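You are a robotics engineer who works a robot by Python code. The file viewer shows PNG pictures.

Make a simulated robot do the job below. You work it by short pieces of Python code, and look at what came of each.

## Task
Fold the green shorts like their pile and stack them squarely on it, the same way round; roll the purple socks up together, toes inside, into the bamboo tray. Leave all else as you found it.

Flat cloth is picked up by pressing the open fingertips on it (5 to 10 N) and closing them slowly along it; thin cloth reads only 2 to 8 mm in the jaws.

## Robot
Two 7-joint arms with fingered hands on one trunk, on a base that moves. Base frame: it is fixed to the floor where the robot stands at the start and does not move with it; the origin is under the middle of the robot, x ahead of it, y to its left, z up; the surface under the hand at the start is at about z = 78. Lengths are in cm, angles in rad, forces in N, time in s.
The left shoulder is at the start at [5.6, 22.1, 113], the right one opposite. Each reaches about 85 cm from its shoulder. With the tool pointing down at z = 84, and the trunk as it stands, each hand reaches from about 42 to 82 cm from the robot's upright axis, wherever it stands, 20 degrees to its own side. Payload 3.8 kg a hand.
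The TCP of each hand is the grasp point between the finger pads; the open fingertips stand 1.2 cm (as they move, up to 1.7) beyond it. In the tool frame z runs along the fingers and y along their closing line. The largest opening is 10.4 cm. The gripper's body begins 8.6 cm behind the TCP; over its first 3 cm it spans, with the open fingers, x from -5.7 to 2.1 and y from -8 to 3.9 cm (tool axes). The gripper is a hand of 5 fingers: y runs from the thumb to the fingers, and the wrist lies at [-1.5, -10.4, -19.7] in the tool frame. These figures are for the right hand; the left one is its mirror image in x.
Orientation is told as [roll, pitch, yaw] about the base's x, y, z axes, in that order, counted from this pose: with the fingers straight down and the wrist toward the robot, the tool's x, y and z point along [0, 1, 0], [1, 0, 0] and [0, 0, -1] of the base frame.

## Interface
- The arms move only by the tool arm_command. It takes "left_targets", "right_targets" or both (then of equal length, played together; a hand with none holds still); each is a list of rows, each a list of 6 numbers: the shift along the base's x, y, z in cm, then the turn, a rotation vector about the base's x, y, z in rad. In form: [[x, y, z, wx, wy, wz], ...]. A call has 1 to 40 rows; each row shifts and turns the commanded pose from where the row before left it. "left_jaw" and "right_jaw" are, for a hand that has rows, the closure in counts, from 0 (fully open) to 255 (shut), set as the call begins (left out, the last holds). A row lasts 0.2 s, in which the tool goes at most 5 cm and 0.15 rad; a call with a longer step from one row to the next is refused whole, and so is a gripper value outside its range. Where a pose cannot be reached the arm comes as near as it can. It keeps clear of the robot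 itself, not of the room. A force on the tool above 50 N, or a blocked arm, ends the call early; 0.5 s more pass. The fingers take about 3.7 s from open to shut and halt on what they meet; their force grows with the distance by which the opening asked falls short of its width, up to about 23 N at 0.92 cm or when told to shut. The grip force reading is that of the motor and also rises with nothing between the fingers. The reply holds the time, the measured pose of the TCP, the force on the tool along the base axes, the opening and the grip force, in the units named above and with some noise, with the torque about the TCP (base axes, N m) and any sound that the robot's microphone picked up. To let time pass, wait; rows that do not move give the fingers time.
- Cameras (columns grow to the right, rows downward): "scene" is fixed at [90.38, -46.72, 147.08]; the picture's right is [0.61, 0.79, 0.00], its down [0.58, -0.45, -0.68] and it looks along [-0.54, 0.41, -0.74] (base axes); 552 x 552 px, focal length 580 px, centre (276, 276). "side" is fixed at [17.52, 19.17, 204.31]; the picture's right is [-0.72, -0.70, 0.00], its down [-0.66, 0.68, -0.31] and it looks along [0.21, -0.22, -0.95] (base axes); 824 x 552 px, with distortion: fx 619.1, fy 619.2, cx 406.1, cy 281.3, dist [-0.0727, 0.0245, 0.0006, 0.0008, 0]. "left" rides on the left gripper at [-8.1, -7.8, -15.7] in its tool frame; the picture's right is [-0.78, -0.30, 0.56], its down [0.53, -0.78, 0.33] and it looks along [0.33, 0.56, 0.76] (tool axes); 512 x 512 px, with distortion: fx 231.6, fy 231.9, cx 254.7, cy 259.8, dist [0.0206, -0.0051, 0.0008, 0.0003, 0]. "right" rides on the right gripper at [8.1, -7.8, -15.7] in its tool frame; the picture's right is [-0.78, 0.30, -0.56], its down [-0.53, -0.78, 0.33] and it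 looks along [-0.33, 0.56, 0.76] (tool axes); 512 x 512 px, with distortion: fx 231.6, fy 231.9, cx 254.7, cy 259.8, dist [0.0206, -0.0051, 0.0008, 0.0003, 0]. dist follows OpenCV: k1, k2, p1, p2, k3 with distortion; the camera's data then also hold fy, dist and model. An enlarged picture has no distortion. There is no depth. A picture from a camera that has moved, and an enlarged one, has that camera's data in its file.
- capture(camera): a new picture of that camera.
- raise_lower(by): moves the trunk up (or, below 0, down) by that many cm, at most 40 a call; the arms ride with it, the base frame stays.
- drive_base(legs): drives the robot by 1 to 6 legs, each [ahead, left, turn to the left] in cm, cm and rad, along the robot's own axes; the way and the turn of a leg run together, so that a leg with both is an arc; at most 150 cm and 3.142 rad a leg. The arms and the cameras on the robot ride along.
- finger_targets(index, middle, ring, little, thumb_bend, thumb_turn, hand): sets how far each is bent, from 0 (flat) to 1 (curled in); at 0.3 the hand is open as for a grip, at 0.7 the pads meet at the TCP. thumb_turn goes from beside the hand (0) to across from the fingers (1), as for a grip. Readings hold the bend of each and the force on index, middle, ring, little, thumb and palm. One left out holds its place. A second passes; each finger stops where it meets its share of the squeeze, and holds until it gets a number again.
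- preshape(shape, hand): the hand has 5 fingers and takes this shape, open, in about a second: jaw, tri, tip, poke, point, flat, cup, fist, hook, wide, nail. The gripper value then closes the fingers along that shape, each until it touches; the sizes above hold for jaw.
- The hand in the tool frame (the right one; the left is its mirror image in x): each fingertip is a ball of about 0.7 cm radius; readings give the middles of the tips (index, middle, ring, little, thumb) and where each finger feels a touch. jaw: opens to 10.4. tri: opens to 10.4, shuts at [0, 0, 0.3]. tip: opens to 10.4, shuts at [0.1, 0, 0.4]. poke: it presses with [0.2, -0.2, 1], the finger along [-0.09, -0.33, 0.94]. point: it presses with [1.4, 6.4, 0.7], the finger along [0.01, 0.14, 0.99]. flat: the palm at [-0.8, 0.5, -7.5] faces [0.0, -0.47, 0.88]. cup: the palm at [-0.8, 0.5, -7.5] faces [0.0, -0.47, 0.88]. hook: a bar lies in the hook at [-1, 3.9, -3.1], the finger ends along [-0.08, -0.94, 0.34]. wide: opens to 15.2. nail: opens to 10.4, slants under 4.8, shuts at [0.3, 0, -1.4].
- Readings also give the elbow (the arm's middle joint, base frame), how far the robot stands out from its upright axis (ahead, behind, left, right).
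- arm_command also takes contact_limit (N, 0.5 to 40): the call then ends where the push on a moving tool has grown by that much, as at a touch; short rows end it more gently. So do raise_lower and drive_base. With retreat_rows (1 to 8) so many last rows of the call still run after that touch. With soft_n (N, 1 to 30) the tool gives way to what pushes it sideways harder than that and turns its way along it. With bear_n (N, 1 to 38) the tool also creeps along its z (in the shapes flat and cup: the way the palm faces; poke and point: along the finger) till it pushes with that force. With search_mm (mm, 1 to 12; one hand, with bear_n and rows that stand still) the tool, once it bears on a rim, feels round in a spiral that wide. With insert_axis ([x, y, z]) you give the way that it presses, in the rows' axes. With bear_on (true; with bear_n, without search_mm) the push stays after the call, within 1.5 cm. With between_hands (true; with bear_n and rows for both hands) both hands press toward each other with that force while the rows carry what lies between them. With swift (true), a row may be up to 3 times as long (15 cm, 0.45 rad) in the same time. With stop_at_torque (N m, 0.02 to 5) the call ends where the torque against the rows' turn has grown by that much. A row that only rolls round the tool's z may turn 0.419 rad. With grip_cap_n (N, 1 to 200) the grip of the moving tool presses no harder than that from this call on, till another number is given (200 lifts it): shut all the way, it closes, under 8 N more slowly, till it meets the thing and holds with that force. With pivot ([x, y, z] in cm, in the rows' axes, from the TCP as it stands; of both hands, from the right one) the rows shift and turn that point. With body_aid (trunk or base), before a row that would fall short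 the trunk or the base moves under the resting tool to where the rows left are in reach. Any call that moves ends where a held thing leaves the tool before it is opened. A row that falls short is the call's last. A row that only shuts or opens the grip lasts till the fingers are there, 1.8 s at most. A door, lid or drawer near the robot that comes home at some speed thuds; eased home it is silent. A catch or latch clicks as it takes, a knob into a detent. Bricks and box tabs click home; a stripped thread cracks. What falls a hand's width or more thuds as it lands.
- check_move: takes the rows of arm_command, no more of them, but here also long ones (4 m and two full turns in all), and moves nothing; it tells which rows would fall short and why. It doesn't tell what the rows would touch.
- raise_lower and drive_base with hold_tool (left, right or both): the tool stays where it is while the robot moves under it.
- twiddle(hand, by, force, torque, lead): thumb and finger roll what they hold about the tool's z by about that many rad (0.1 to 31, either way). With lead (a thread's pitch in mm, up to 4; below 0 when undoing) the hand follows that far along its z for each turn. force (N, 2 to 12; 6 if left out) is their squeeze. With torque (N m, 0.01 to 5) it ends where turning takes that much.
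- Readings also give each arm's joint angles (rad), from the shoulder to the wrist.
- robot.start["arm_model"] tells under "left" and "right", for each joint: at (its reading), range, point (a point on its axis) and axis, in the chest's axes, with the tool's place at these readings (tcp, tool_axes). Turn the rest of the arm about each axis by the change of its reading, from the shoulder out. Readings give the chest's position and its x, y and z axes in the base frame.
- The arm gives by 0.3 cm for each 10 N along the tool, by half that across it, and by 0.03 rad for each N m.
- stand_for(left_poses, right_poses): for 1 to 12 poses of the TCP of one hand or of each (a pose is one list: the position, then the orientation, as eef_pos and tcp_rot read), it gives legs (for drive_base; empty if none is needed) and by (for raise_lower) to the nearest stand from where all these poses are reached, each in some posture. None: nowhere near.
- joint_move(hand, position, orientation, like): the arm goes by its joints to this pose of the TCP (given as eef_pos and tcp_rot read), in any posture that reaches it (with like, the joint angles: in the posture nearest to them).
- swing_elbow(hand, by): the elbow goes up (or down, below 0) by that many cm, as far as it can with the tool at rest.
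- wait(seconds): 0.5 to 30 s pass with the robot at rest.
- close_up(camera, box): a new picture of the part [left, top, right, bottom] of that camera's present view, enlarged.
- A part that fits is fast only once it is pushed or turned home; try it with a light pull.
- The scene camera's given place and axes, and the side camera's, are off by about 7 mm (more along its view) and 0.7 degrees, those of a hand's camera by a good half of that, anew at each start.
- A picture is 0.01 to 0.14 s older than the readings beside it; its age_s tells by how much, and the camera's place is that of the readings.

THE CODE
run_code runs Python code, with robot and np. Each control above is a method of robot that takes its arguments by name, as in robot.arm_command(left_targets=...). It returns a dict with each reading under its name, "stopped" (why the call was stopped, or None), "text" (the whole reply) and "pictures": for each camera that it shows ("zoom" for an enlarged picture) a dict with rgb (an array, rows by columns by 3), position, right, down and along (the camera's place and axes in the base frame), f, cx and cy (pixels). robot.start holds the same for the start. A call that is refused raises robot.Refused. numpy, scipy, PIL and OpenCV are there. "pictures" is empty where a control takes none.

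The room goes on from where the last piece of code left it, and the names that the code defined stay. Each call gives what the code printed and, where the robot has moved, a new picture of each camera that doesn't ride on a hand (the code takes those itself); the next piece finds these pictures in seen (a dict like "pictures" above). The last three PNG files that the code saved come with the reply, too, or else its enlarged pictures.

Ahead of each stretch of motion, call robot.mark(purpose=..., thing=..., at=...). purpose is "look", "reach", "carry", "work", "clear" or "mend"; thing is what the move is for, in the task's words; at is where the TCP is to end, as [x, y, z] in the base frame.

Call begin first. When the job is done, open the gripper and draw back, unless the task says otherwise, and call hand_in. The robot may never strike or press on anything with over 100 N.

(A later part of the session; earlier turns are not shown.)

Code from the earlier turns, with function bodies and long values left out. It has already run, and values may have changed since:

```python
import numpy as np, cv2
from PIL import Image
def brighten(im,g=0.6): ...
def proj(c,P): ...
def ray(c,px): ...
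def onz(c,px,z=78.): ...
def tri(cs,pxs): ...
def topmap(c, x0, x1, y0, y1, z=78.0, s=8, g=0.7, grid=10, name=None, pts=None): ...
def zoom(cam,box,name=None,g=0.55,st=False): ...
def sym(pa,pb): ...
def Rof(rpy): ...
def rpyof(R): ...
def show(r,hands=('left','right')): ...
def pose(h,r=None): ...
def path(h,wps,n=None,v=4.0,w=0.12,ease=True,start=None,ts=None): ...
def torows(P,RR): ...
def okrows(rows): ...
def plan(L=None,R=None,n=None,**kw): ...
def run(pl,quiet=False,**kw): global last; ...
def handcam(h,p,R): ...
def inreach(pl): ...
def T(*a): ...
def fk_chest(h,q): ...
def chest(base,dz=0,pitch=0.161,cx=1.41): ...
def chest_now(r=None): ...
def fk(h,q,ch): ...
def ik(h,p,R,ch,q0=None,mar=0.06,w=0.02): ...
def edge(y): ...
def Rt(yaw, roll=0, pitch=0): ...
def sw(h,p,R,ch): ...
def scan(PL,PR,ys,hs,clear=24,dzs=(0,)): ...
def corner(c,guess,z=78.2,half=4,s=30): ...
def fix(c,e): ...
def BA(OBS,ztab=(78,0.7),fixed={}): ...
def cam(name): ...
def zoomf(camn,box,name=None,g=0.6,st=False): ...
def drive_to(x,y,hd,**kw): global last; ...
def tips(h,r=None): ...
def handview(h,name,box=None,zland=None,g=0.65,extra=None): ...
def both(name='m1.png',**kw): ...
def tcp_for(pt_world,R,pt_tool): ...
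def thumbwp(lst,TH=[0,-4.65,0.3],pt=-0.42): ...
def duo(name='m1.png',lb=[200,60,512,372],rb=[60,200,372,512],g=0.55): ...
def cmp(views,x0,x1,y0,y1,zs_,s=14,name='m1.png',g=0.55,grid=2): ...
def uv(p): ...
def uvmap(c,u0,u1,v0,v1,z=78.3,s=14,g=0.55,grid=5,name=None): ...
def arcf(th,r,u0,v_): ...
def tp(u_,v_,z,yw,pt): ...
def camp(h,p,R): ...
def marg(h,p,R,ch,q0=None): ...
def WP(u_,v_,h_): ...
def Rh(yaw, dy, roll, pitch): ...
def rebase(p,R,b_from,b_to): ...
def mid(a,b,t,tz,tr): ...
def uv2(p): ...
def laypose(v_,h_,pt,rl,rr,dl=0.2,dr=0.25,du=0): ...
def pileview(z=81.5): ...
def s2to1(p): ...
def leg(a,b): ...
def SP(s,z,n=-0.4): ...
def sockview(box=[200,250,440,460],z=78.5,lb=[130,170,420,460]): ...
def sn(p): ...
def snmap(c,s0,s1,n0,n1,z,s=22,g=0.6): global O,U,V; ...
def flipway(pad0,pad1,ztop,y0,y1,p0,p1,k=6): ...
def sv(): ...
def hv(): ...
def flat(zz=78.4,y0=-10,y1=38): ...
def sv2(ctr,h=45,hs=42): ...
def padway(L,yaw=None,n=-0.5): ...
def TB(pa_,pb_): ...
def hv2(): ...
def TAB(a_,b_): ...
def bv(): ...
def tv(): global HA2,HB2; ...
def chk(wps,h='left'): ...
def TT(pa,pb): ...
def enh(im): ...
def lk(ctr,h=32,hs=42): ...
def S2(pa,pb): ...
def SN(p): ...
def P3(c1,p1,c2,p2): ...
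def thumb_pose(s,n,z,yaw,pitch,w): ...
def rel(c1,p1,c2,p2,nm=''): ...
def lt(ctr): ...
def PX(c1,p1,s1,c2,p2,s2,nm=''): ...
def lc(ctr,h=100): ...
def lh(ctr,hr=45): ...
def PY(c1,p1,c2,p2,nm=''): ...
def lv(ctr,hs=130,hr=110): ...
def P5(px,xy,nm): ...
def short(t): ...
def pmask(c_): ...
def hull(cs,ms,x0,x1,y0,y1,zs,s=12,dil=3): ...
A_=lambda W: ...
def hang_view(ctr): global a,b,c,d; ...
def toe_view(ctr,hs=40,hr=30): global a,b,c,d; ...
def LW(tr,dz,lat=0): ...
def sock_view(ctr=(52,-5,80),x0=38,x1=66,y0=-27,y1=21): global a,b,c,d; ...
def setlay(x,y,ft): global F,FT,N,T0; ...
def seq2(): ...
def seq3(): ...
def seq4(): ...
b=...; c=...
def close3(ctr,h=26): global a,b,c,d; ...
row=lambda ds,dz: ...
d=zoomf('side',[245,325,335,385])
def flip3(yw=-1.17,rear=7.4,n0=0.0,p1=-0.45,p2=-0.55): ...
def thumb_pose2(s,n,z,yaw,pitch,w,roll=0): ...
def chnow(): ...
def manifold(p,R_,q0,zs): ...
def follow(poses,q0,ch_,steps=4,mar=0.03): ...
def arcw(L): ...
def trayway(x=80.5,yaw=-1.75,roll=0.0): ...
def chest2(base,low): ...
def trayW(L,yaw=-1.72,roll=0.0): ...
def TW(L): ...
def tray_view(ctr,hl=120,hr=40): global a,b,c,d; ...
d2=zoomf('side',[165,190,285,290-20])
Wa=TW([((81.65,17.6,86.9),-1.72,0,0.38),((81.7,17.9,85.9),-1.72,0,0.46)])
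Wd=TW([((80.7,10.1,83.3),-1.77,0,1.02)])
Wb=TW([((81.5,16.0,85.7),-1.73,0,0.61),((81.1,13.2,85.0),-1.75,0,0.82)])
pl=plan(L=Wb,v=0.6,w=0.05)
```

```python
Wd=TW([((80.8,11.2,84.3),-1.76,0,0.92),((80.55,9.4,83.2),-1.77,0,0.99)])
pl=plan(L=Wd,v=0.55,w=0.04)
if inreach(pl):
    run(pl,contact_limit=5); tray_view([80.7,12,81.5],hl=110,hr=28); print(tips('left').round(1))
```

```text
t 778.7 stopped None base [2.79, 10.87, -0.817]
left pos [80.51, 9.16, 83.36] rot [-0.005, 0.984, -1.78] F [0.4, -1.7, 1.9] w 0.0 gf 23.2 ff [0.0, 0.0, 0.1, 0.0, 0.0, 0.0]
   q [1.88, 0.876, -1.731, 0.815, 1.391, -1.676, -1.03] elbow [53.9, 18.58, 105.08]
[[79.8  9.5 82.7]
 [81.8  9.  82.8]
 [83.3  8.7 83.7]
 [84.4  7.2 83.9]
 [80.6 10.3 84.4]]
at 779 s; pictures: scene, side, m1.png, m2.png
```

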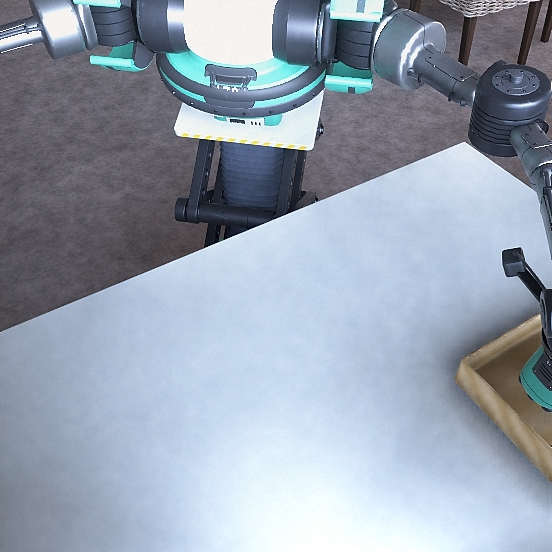

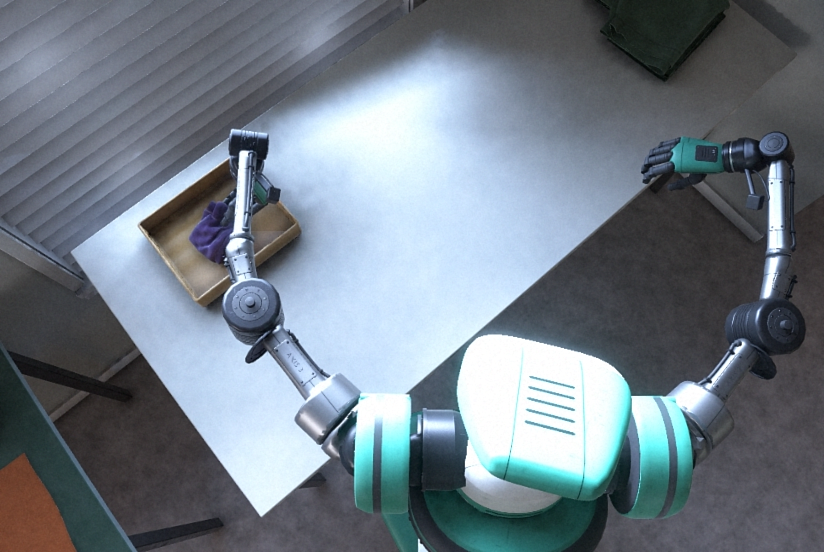

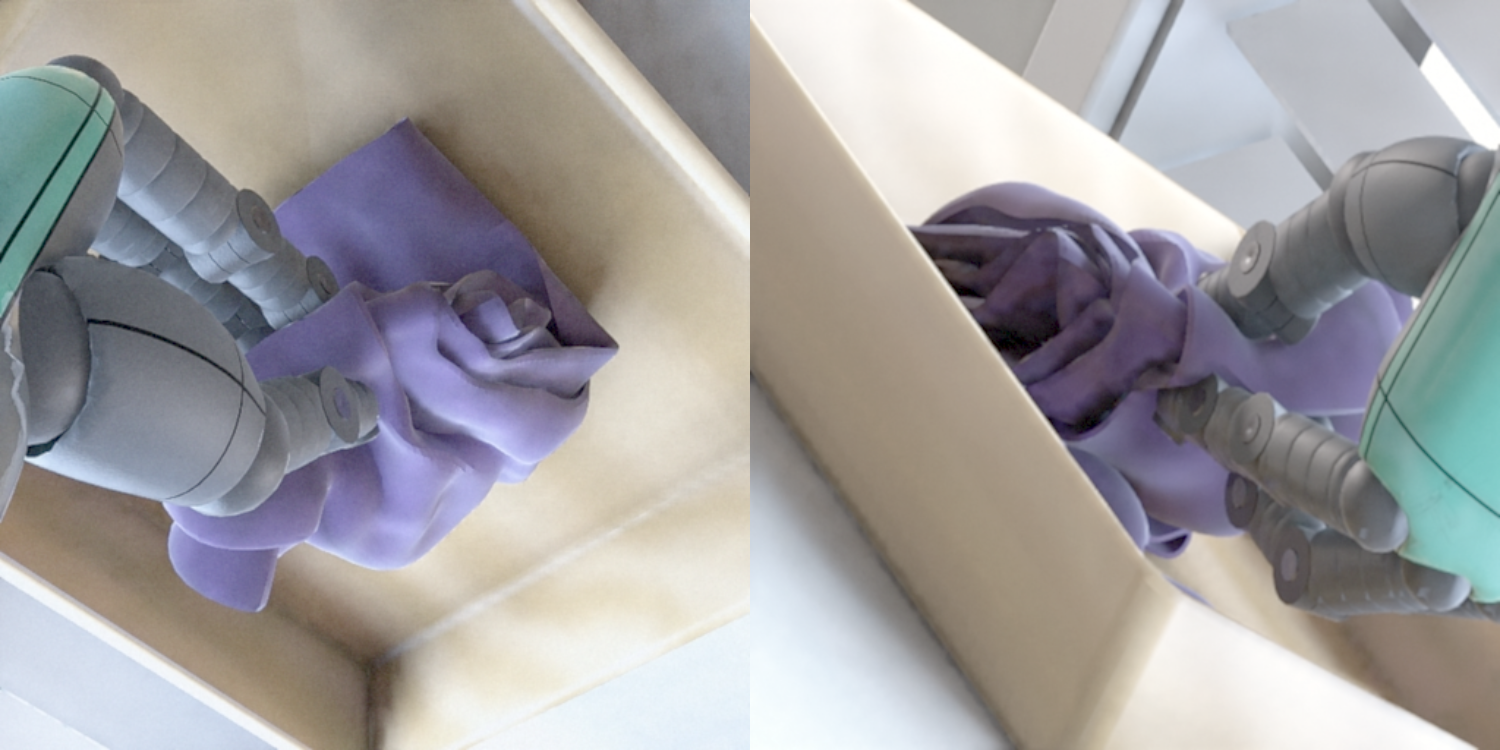

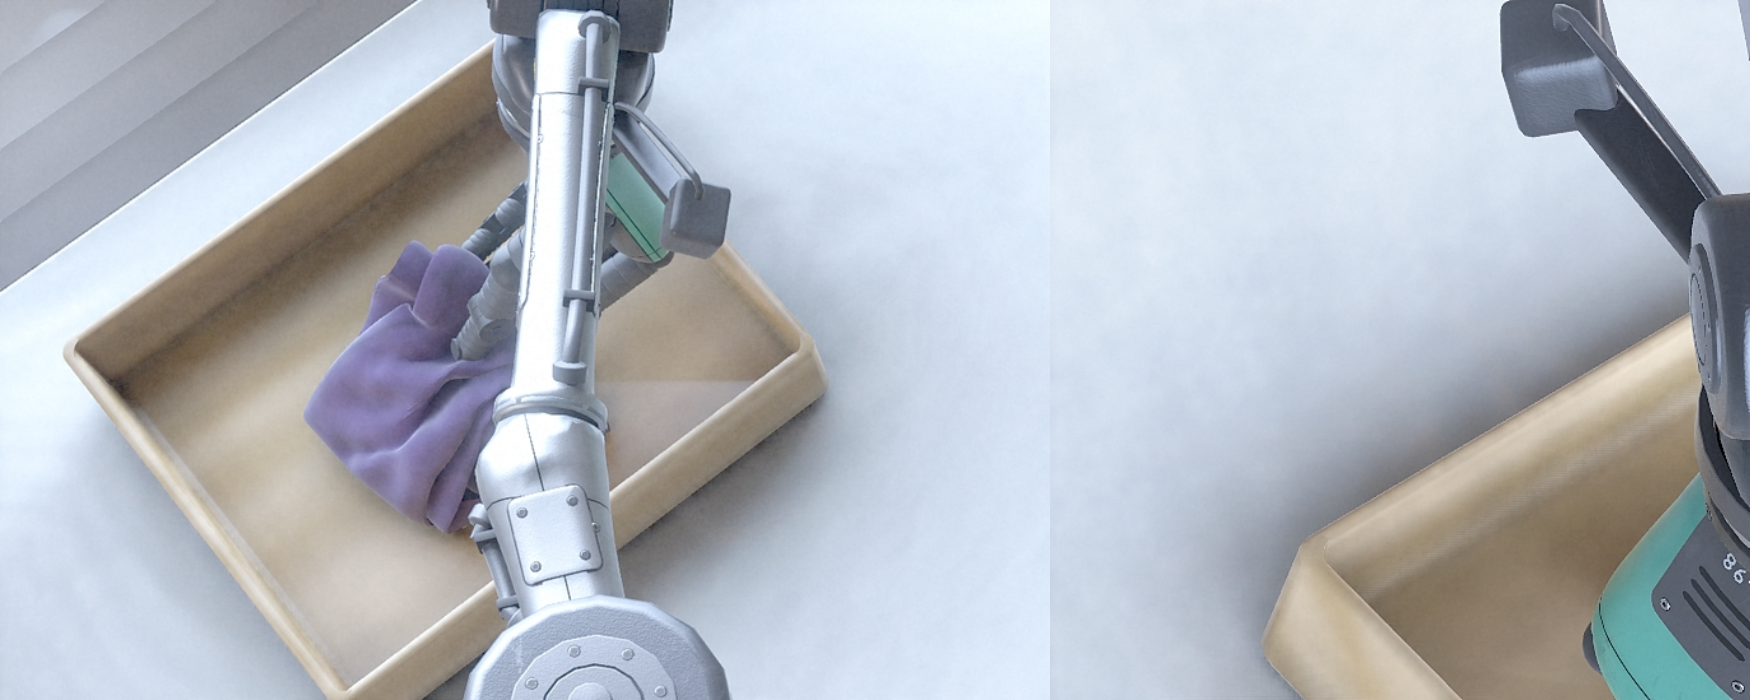

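```python
robot.mark(purpose='clear',thing='rolled purple socks',at=[80.3,8,92])
pl=plan(L=TW([((80.5,9.2,84.1),-1.77,0,0.86)]),n=7,ease=False)
pl['left_targets']=[[0.]*6]*3+pl['left_targets']+[[0.]*6]*2
if inreach(pl):
    run(pl,left_jaw=120); tray_view([80.7,11,81.5],hl=110,hr=28); print(tips('left').round(1))
```

```text
t 782.5 stopped None base [2.79, 10.87, -0.817]
left pos [80.44, 8.96, 84.38] rot [0.002, 0.869, -1.768] F [0.4, -1.7, 1.3] w 5.5 gf 0.1 ff [0.1, 0.1, 0.0, 0.1, 0.0, 0.1]
   q [1.897, 0.935, -1.676, 0.853, 1.443, -1.665, -1.04] elbow [53.9, 20.29, 105.61]
[[79.6  7.2 81.5]
 [81.2  6.9 81.5]
 [82.7  6.1 81.7]
 [84.   4.9 82.3]
 [80.9 11.5 86.9]]
at 782 s; pictures: scene, side, m1.png, m2.png
```

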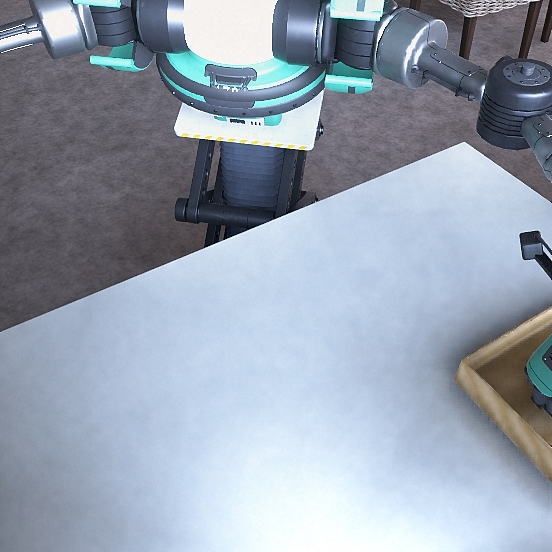

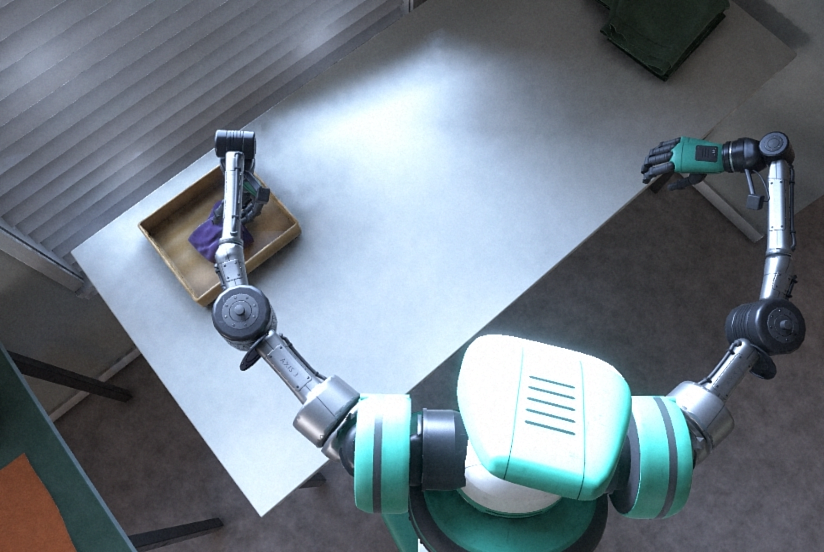

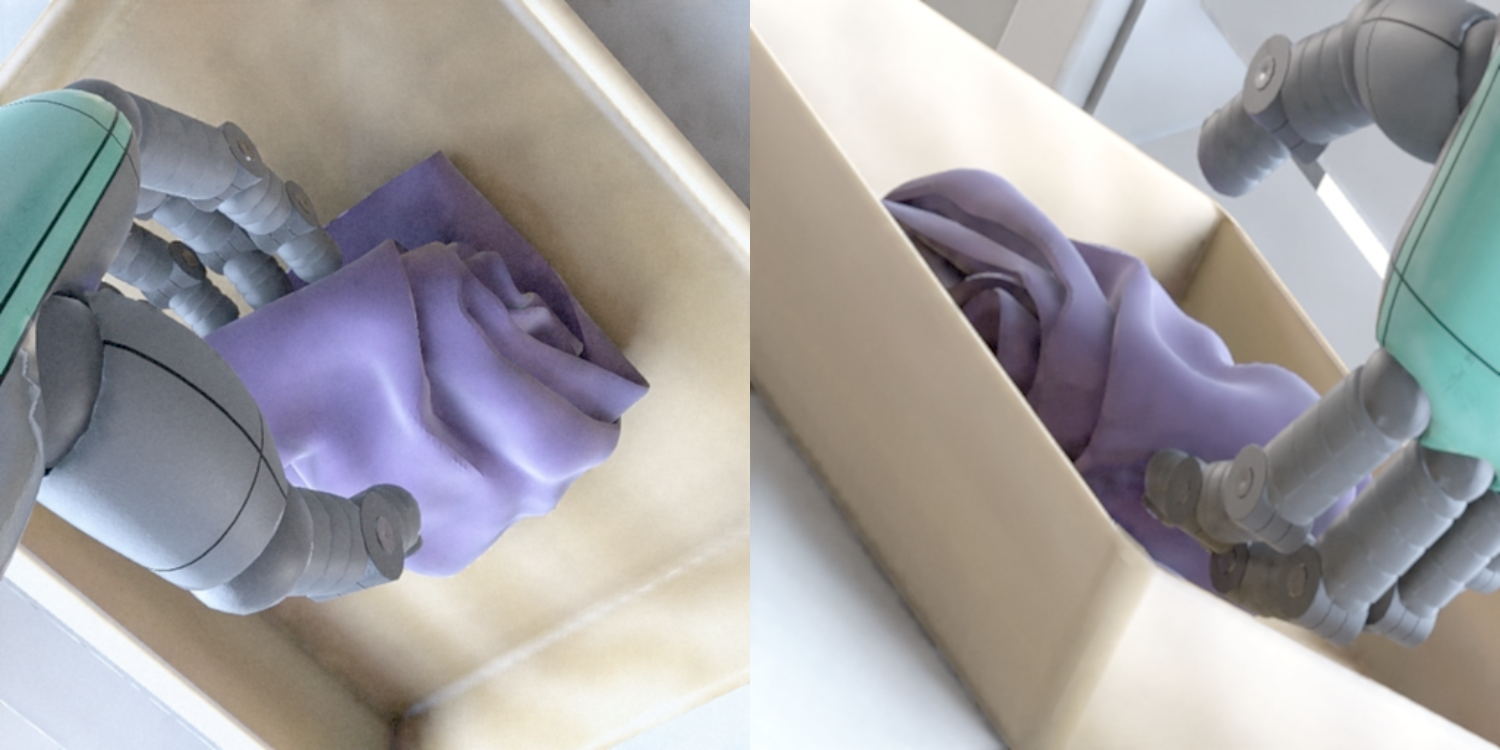

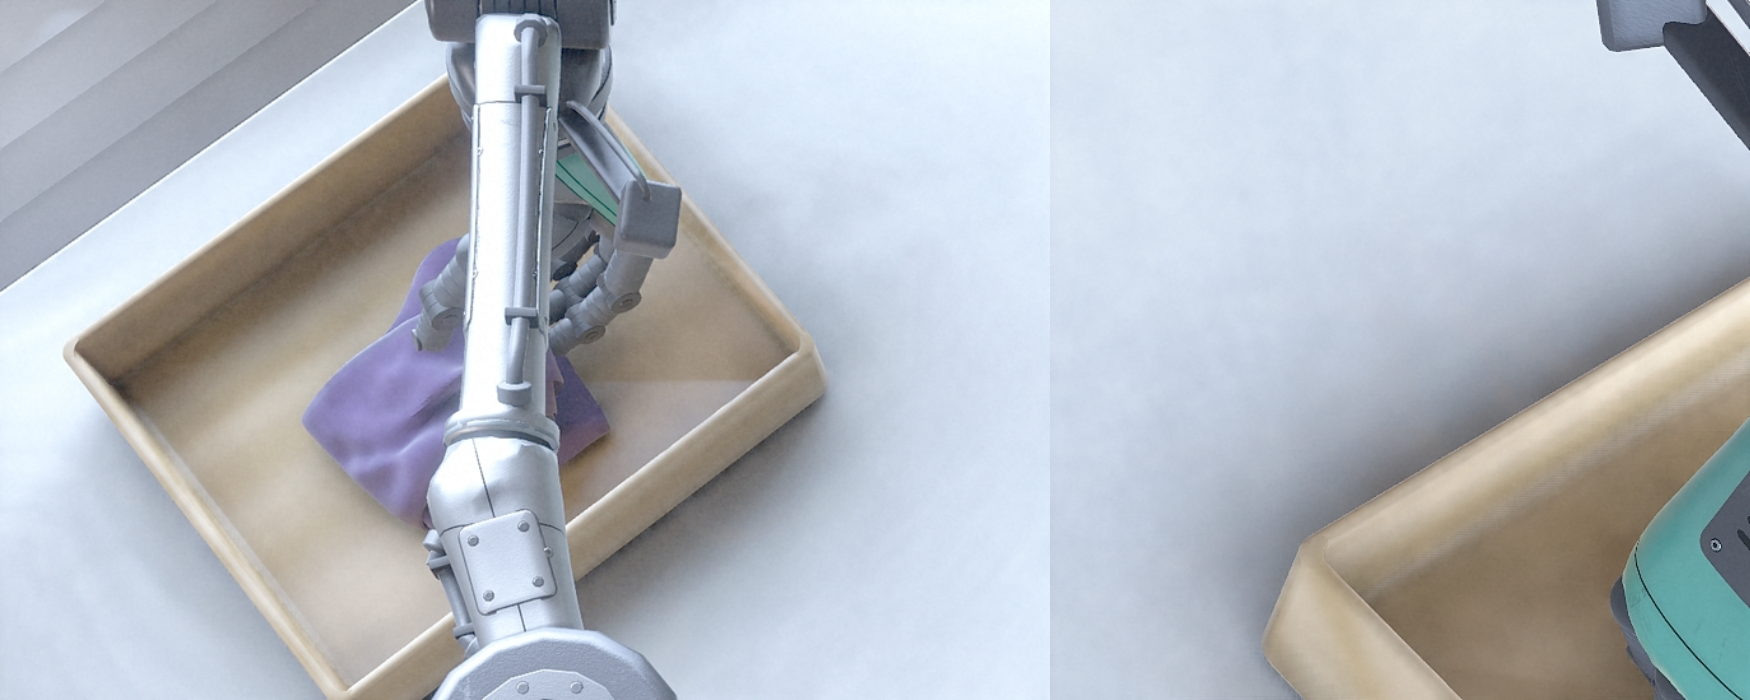

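```python
pl=plan(L=TW([((80.35,8.4,84.4),-1.77,0,0.72),((80.3,8.3,85.6),-1.77,0,0.58),((80.3,8.4,88),-1.77,0,0.48)]),v=0.7,w=0.05)
if inreach(pl):
    run(pl,contact_limit=5); tray_view([80.7,11.5,81],hl=110,hr=28); print(tips('left').round(1))
```

```text
t 785.5 stopped None base [2.79, 10.87, -0.817]
left pos [80.25, 8.2, 88.35] rot [0.0, 0.471, -1.77] F [0.1, -1.0, 0.9] w 5.5 gf 0.1 ff [0.1, 0.0, 0.0, 0.1, 0.1, 0.1]
   q [1.95, 1.079, -1.545, 0.878, 1.691, -1.628, -1.14] elbow [53.5, 24.6, 106.59]
[[79.2  5.5 86.4]
 [80.8  5.2 86.4]
 [82.4  4.5 86.8]
 [83.7  3.7 87.7]
 [80.9 11.5 89.6]]
at 785 s; pictures: scene, side, m1.png, m2.png
```

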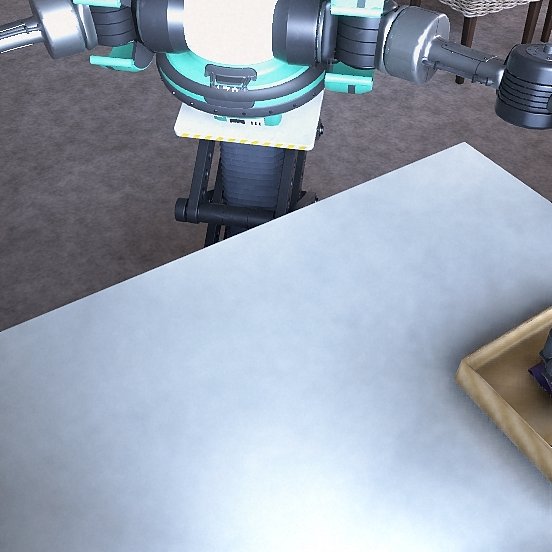

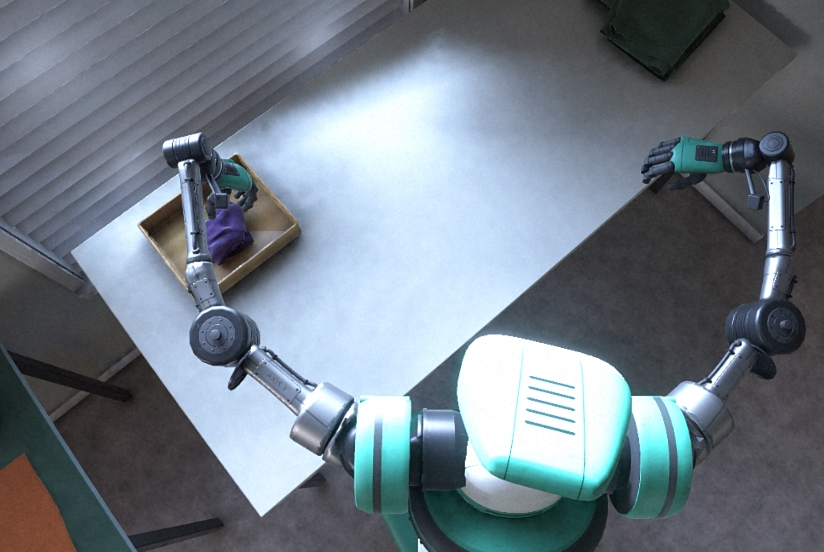

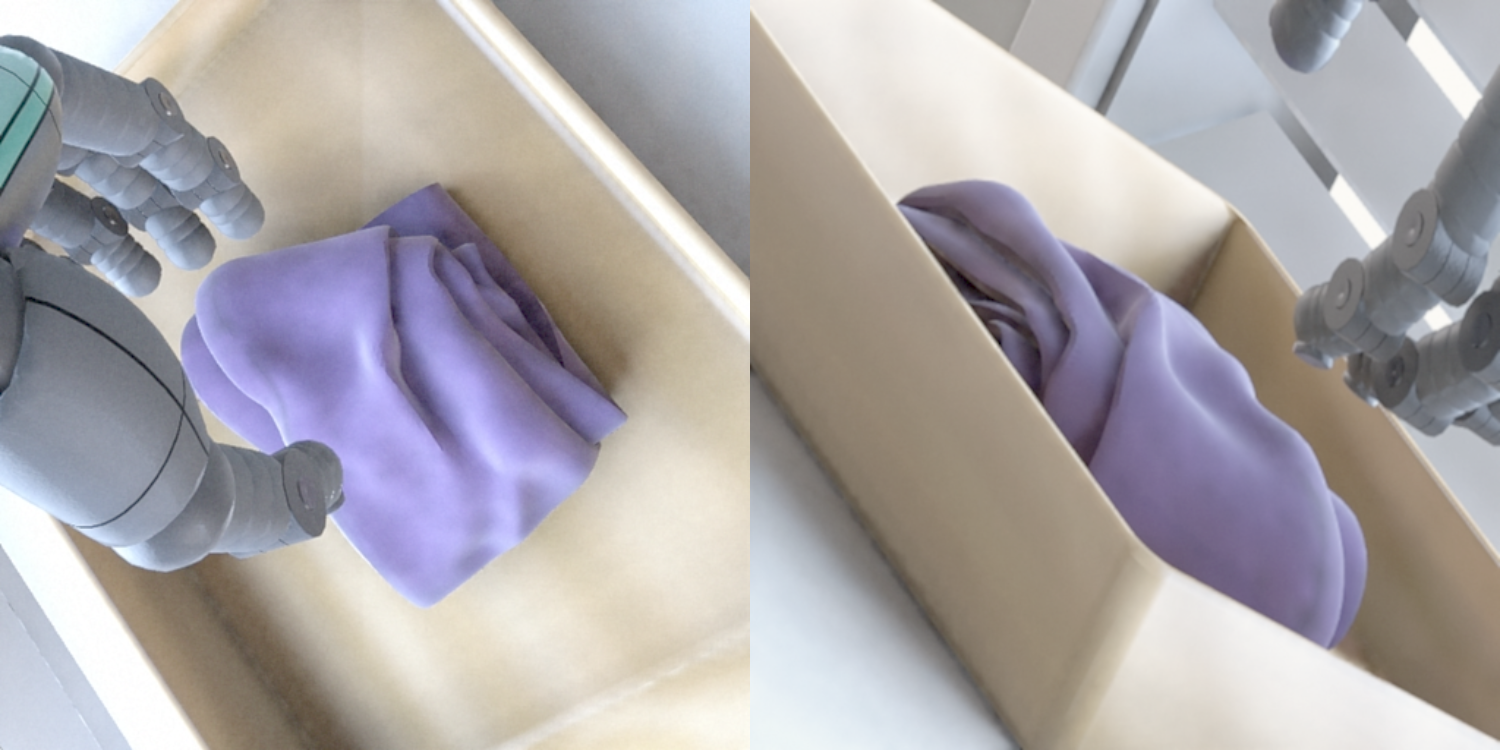

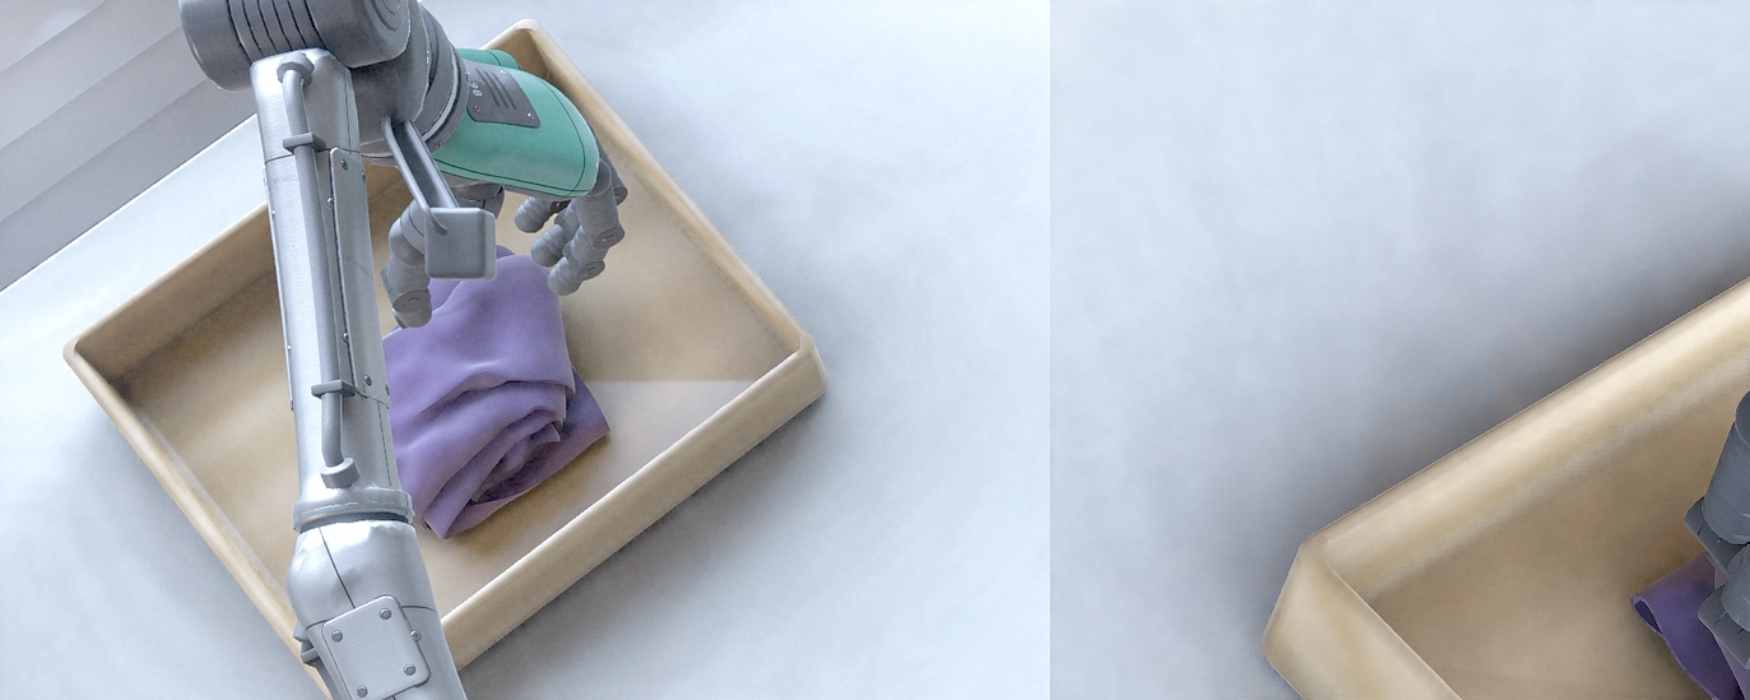

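```python
robot.mark(purpose='clear',thing='left hand, away from the tray',at=[55,-8,100])
pl=plan(L=A_([((79,7,94),Rt(-1.7,0.03,0.3)),((68,0,99),Rt(-1.3,0.03,0.05)),((55,-8,100),Rt(-0.85,0,-0.15))]),v=2.6,w=0.1)
if inreach(pl):
    run(pl,left_jaw=0)
    r=robot.wait(seconds=2); last=r
    d=zoomf('side',[165,185,280,275]); Lf=cam('left'); ctr=np.array([81,12,81.])
    print(proj(Lf,ctr)); Rf=cam('right'); u=proj(Rf,ctr); b=zoomf('right',[u[0]-22,u[1]-22,u[0]+22,u[1]+22])
    Image.fromarray(np.hstack([cv2.resize(brighten(d['rgb'],0.48),(int(700*d['rgb'].shape[1]/d['rgb'].shape[0]),700)),cv2.resize(brighten(b['rgb'],0.5),(700,700))])).save('m1.png')
    d2=zoomf('side',[125,140,335,315]); topmap(d2,66,97,-6,28,z=81,s=24,grid=2,g=0.48,name='m2.png')
    Image.fromarray(cv2.resize(brighten(Lf['rgb'],0.55),(800,800))).save('m3.png')
```

```text
t 789.5 stopped None base [2.79, 10.87, -0.817]
left pos [55.03, -7.99, 99.93] rot [-0.003, -0.143, -0.848] F [-0.2, 0.1, 0.3] w 10.21 gf 0.1 ff [0.1, 0.0, 0.0, 0.1, 0.1, 0.0]
   q [2.059, 1.405, -1.354, 2.281, 1.293, -1.358, 0.873] elbow [50.2, 33.9, 107.3]
[178.25363609 405.28452653]
at 791 s; pictures: scene, side, m1.png, m2.png, m3.png
```

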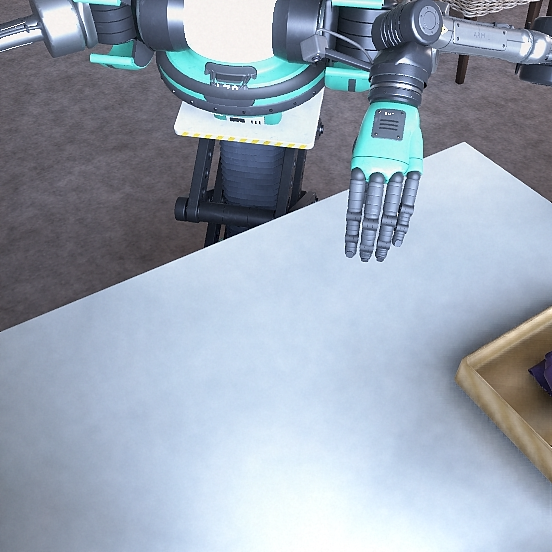

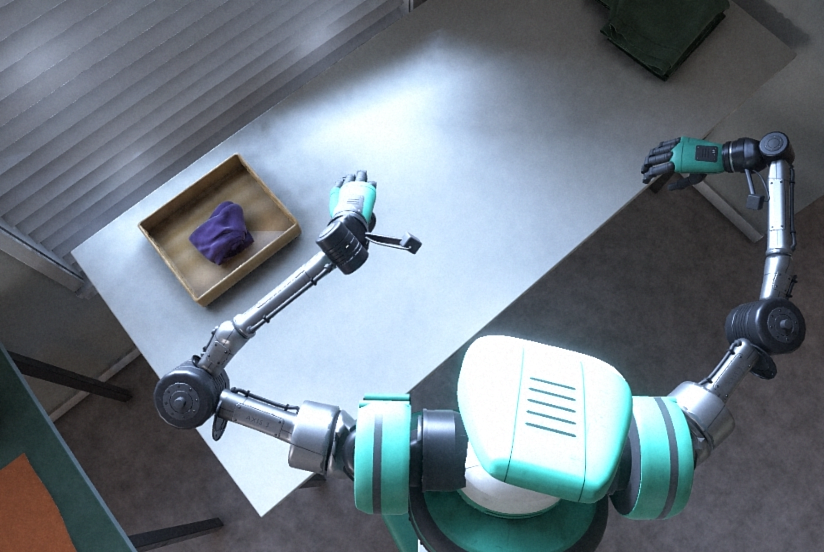

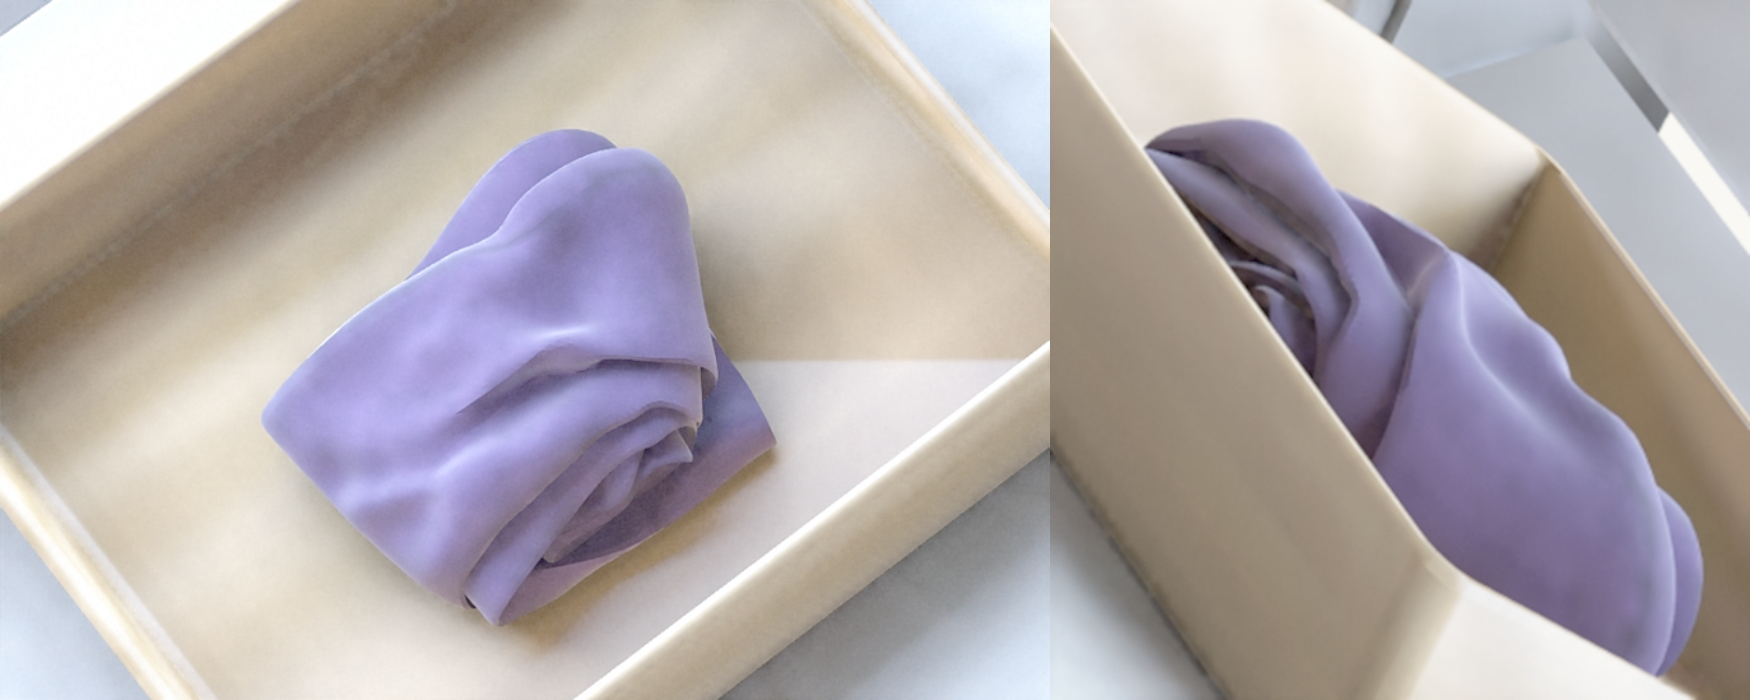

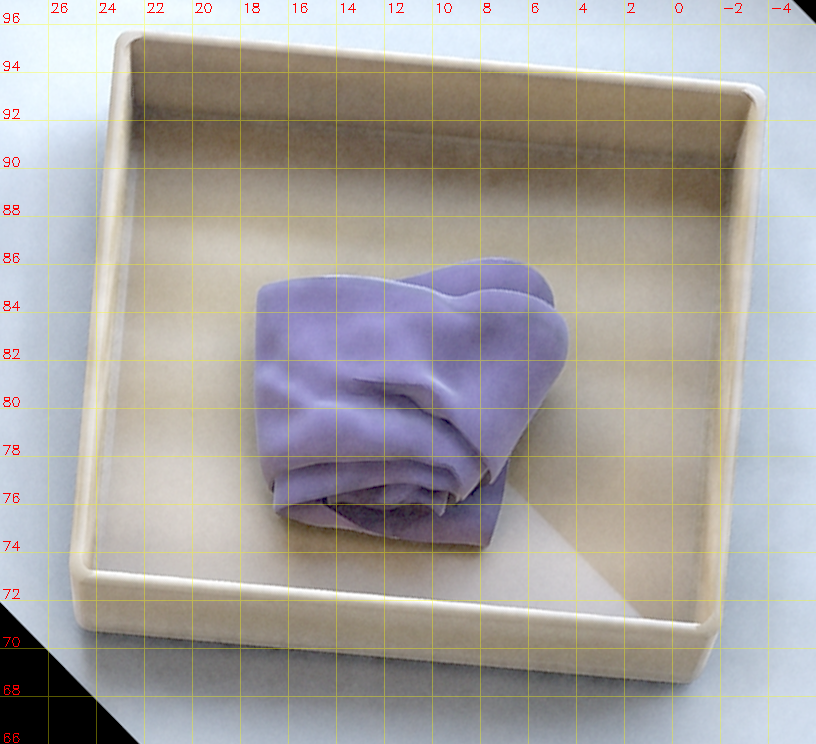

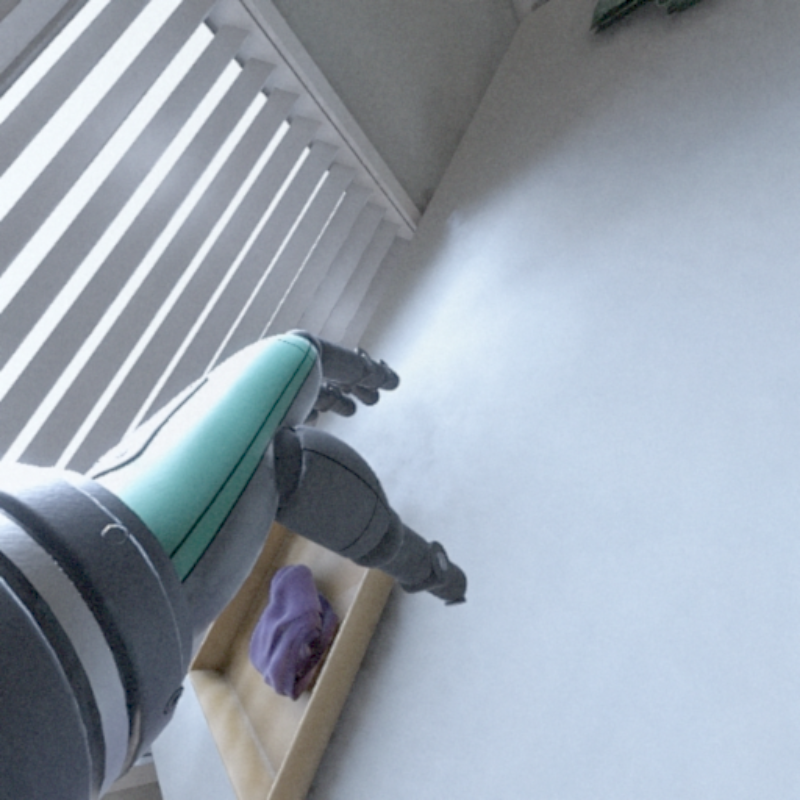

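```python
c=zoomf('left',[135,350,245,460]); d=zoomf('side',[570,0,750,120])
Image.fromarray(cv2.resize(brighten(c['rgb'],0.5),(800,800))).save('m1.png')
Image.fromarray(cv2.resize(brighten(d['rgb'],0.5),(1050,700))).save('m2.png')
S=cam('side'); S0=robot.start['pictures']['side']
Image.fromarray(np.hstack([brighten(S0['rgb'],0.55),brighten(S['rgb'],0.55)])).save('m3.png')
print(last['stops so far'], last['left_grip_width'], last['right_grip_width'])
```

```text
1 10.21 4.22
at 791 s; pictures: m1.png, m2.png, m3.png
```

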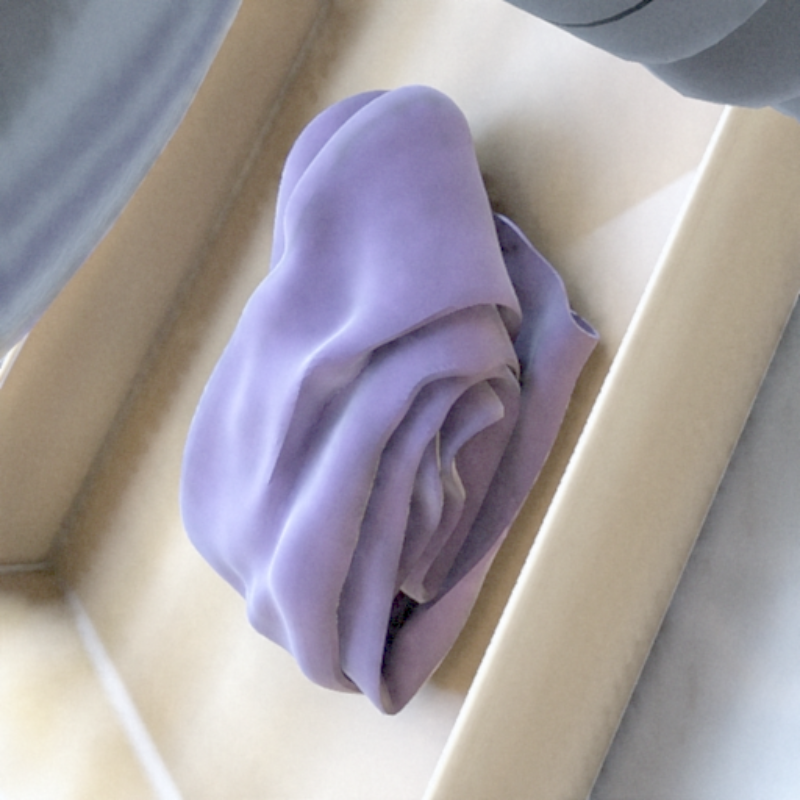

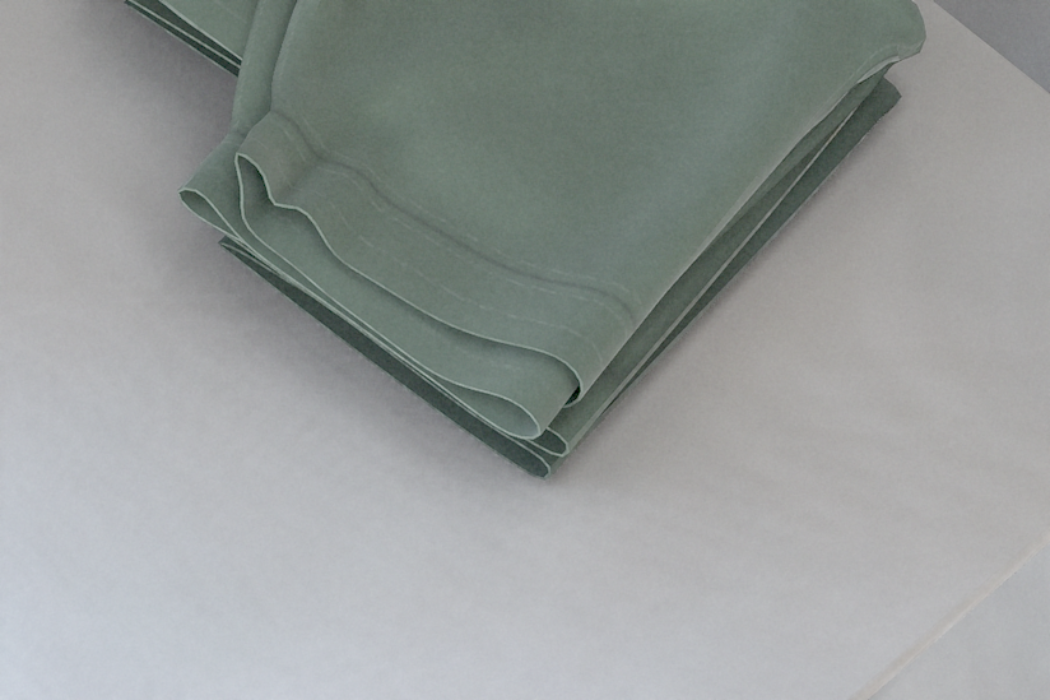

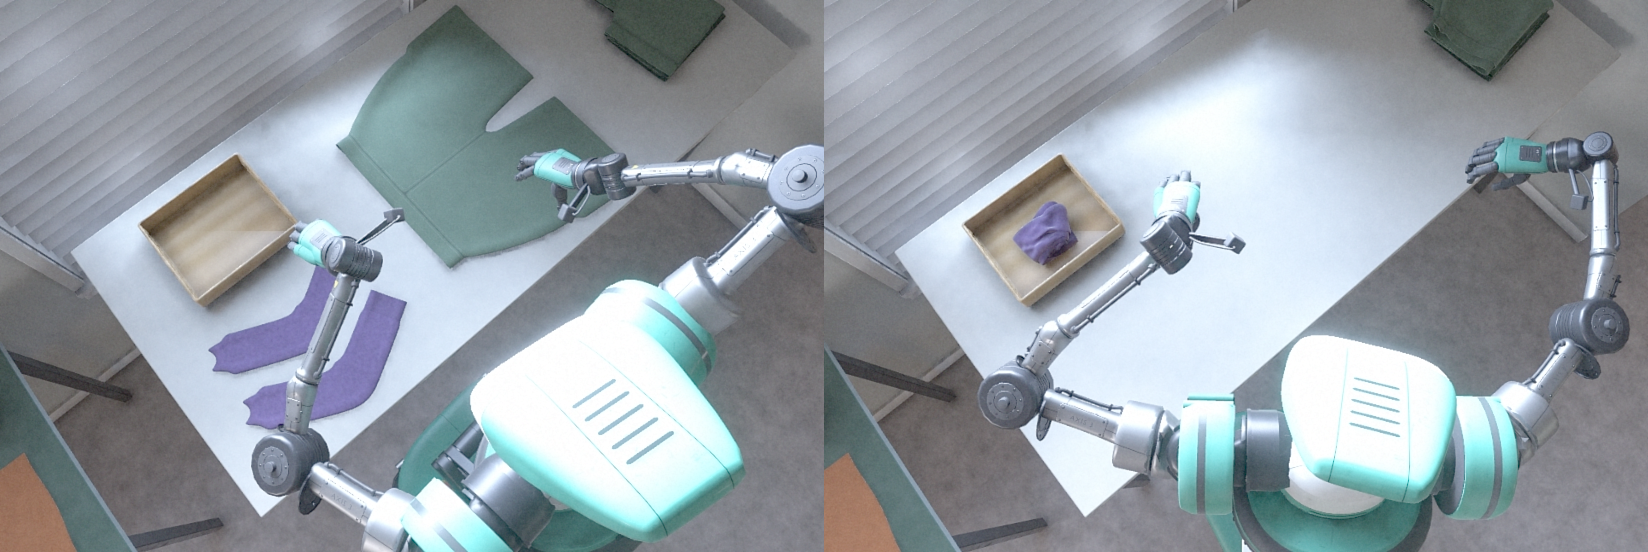

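Request:
hand_in()

```text
Handed in.
```

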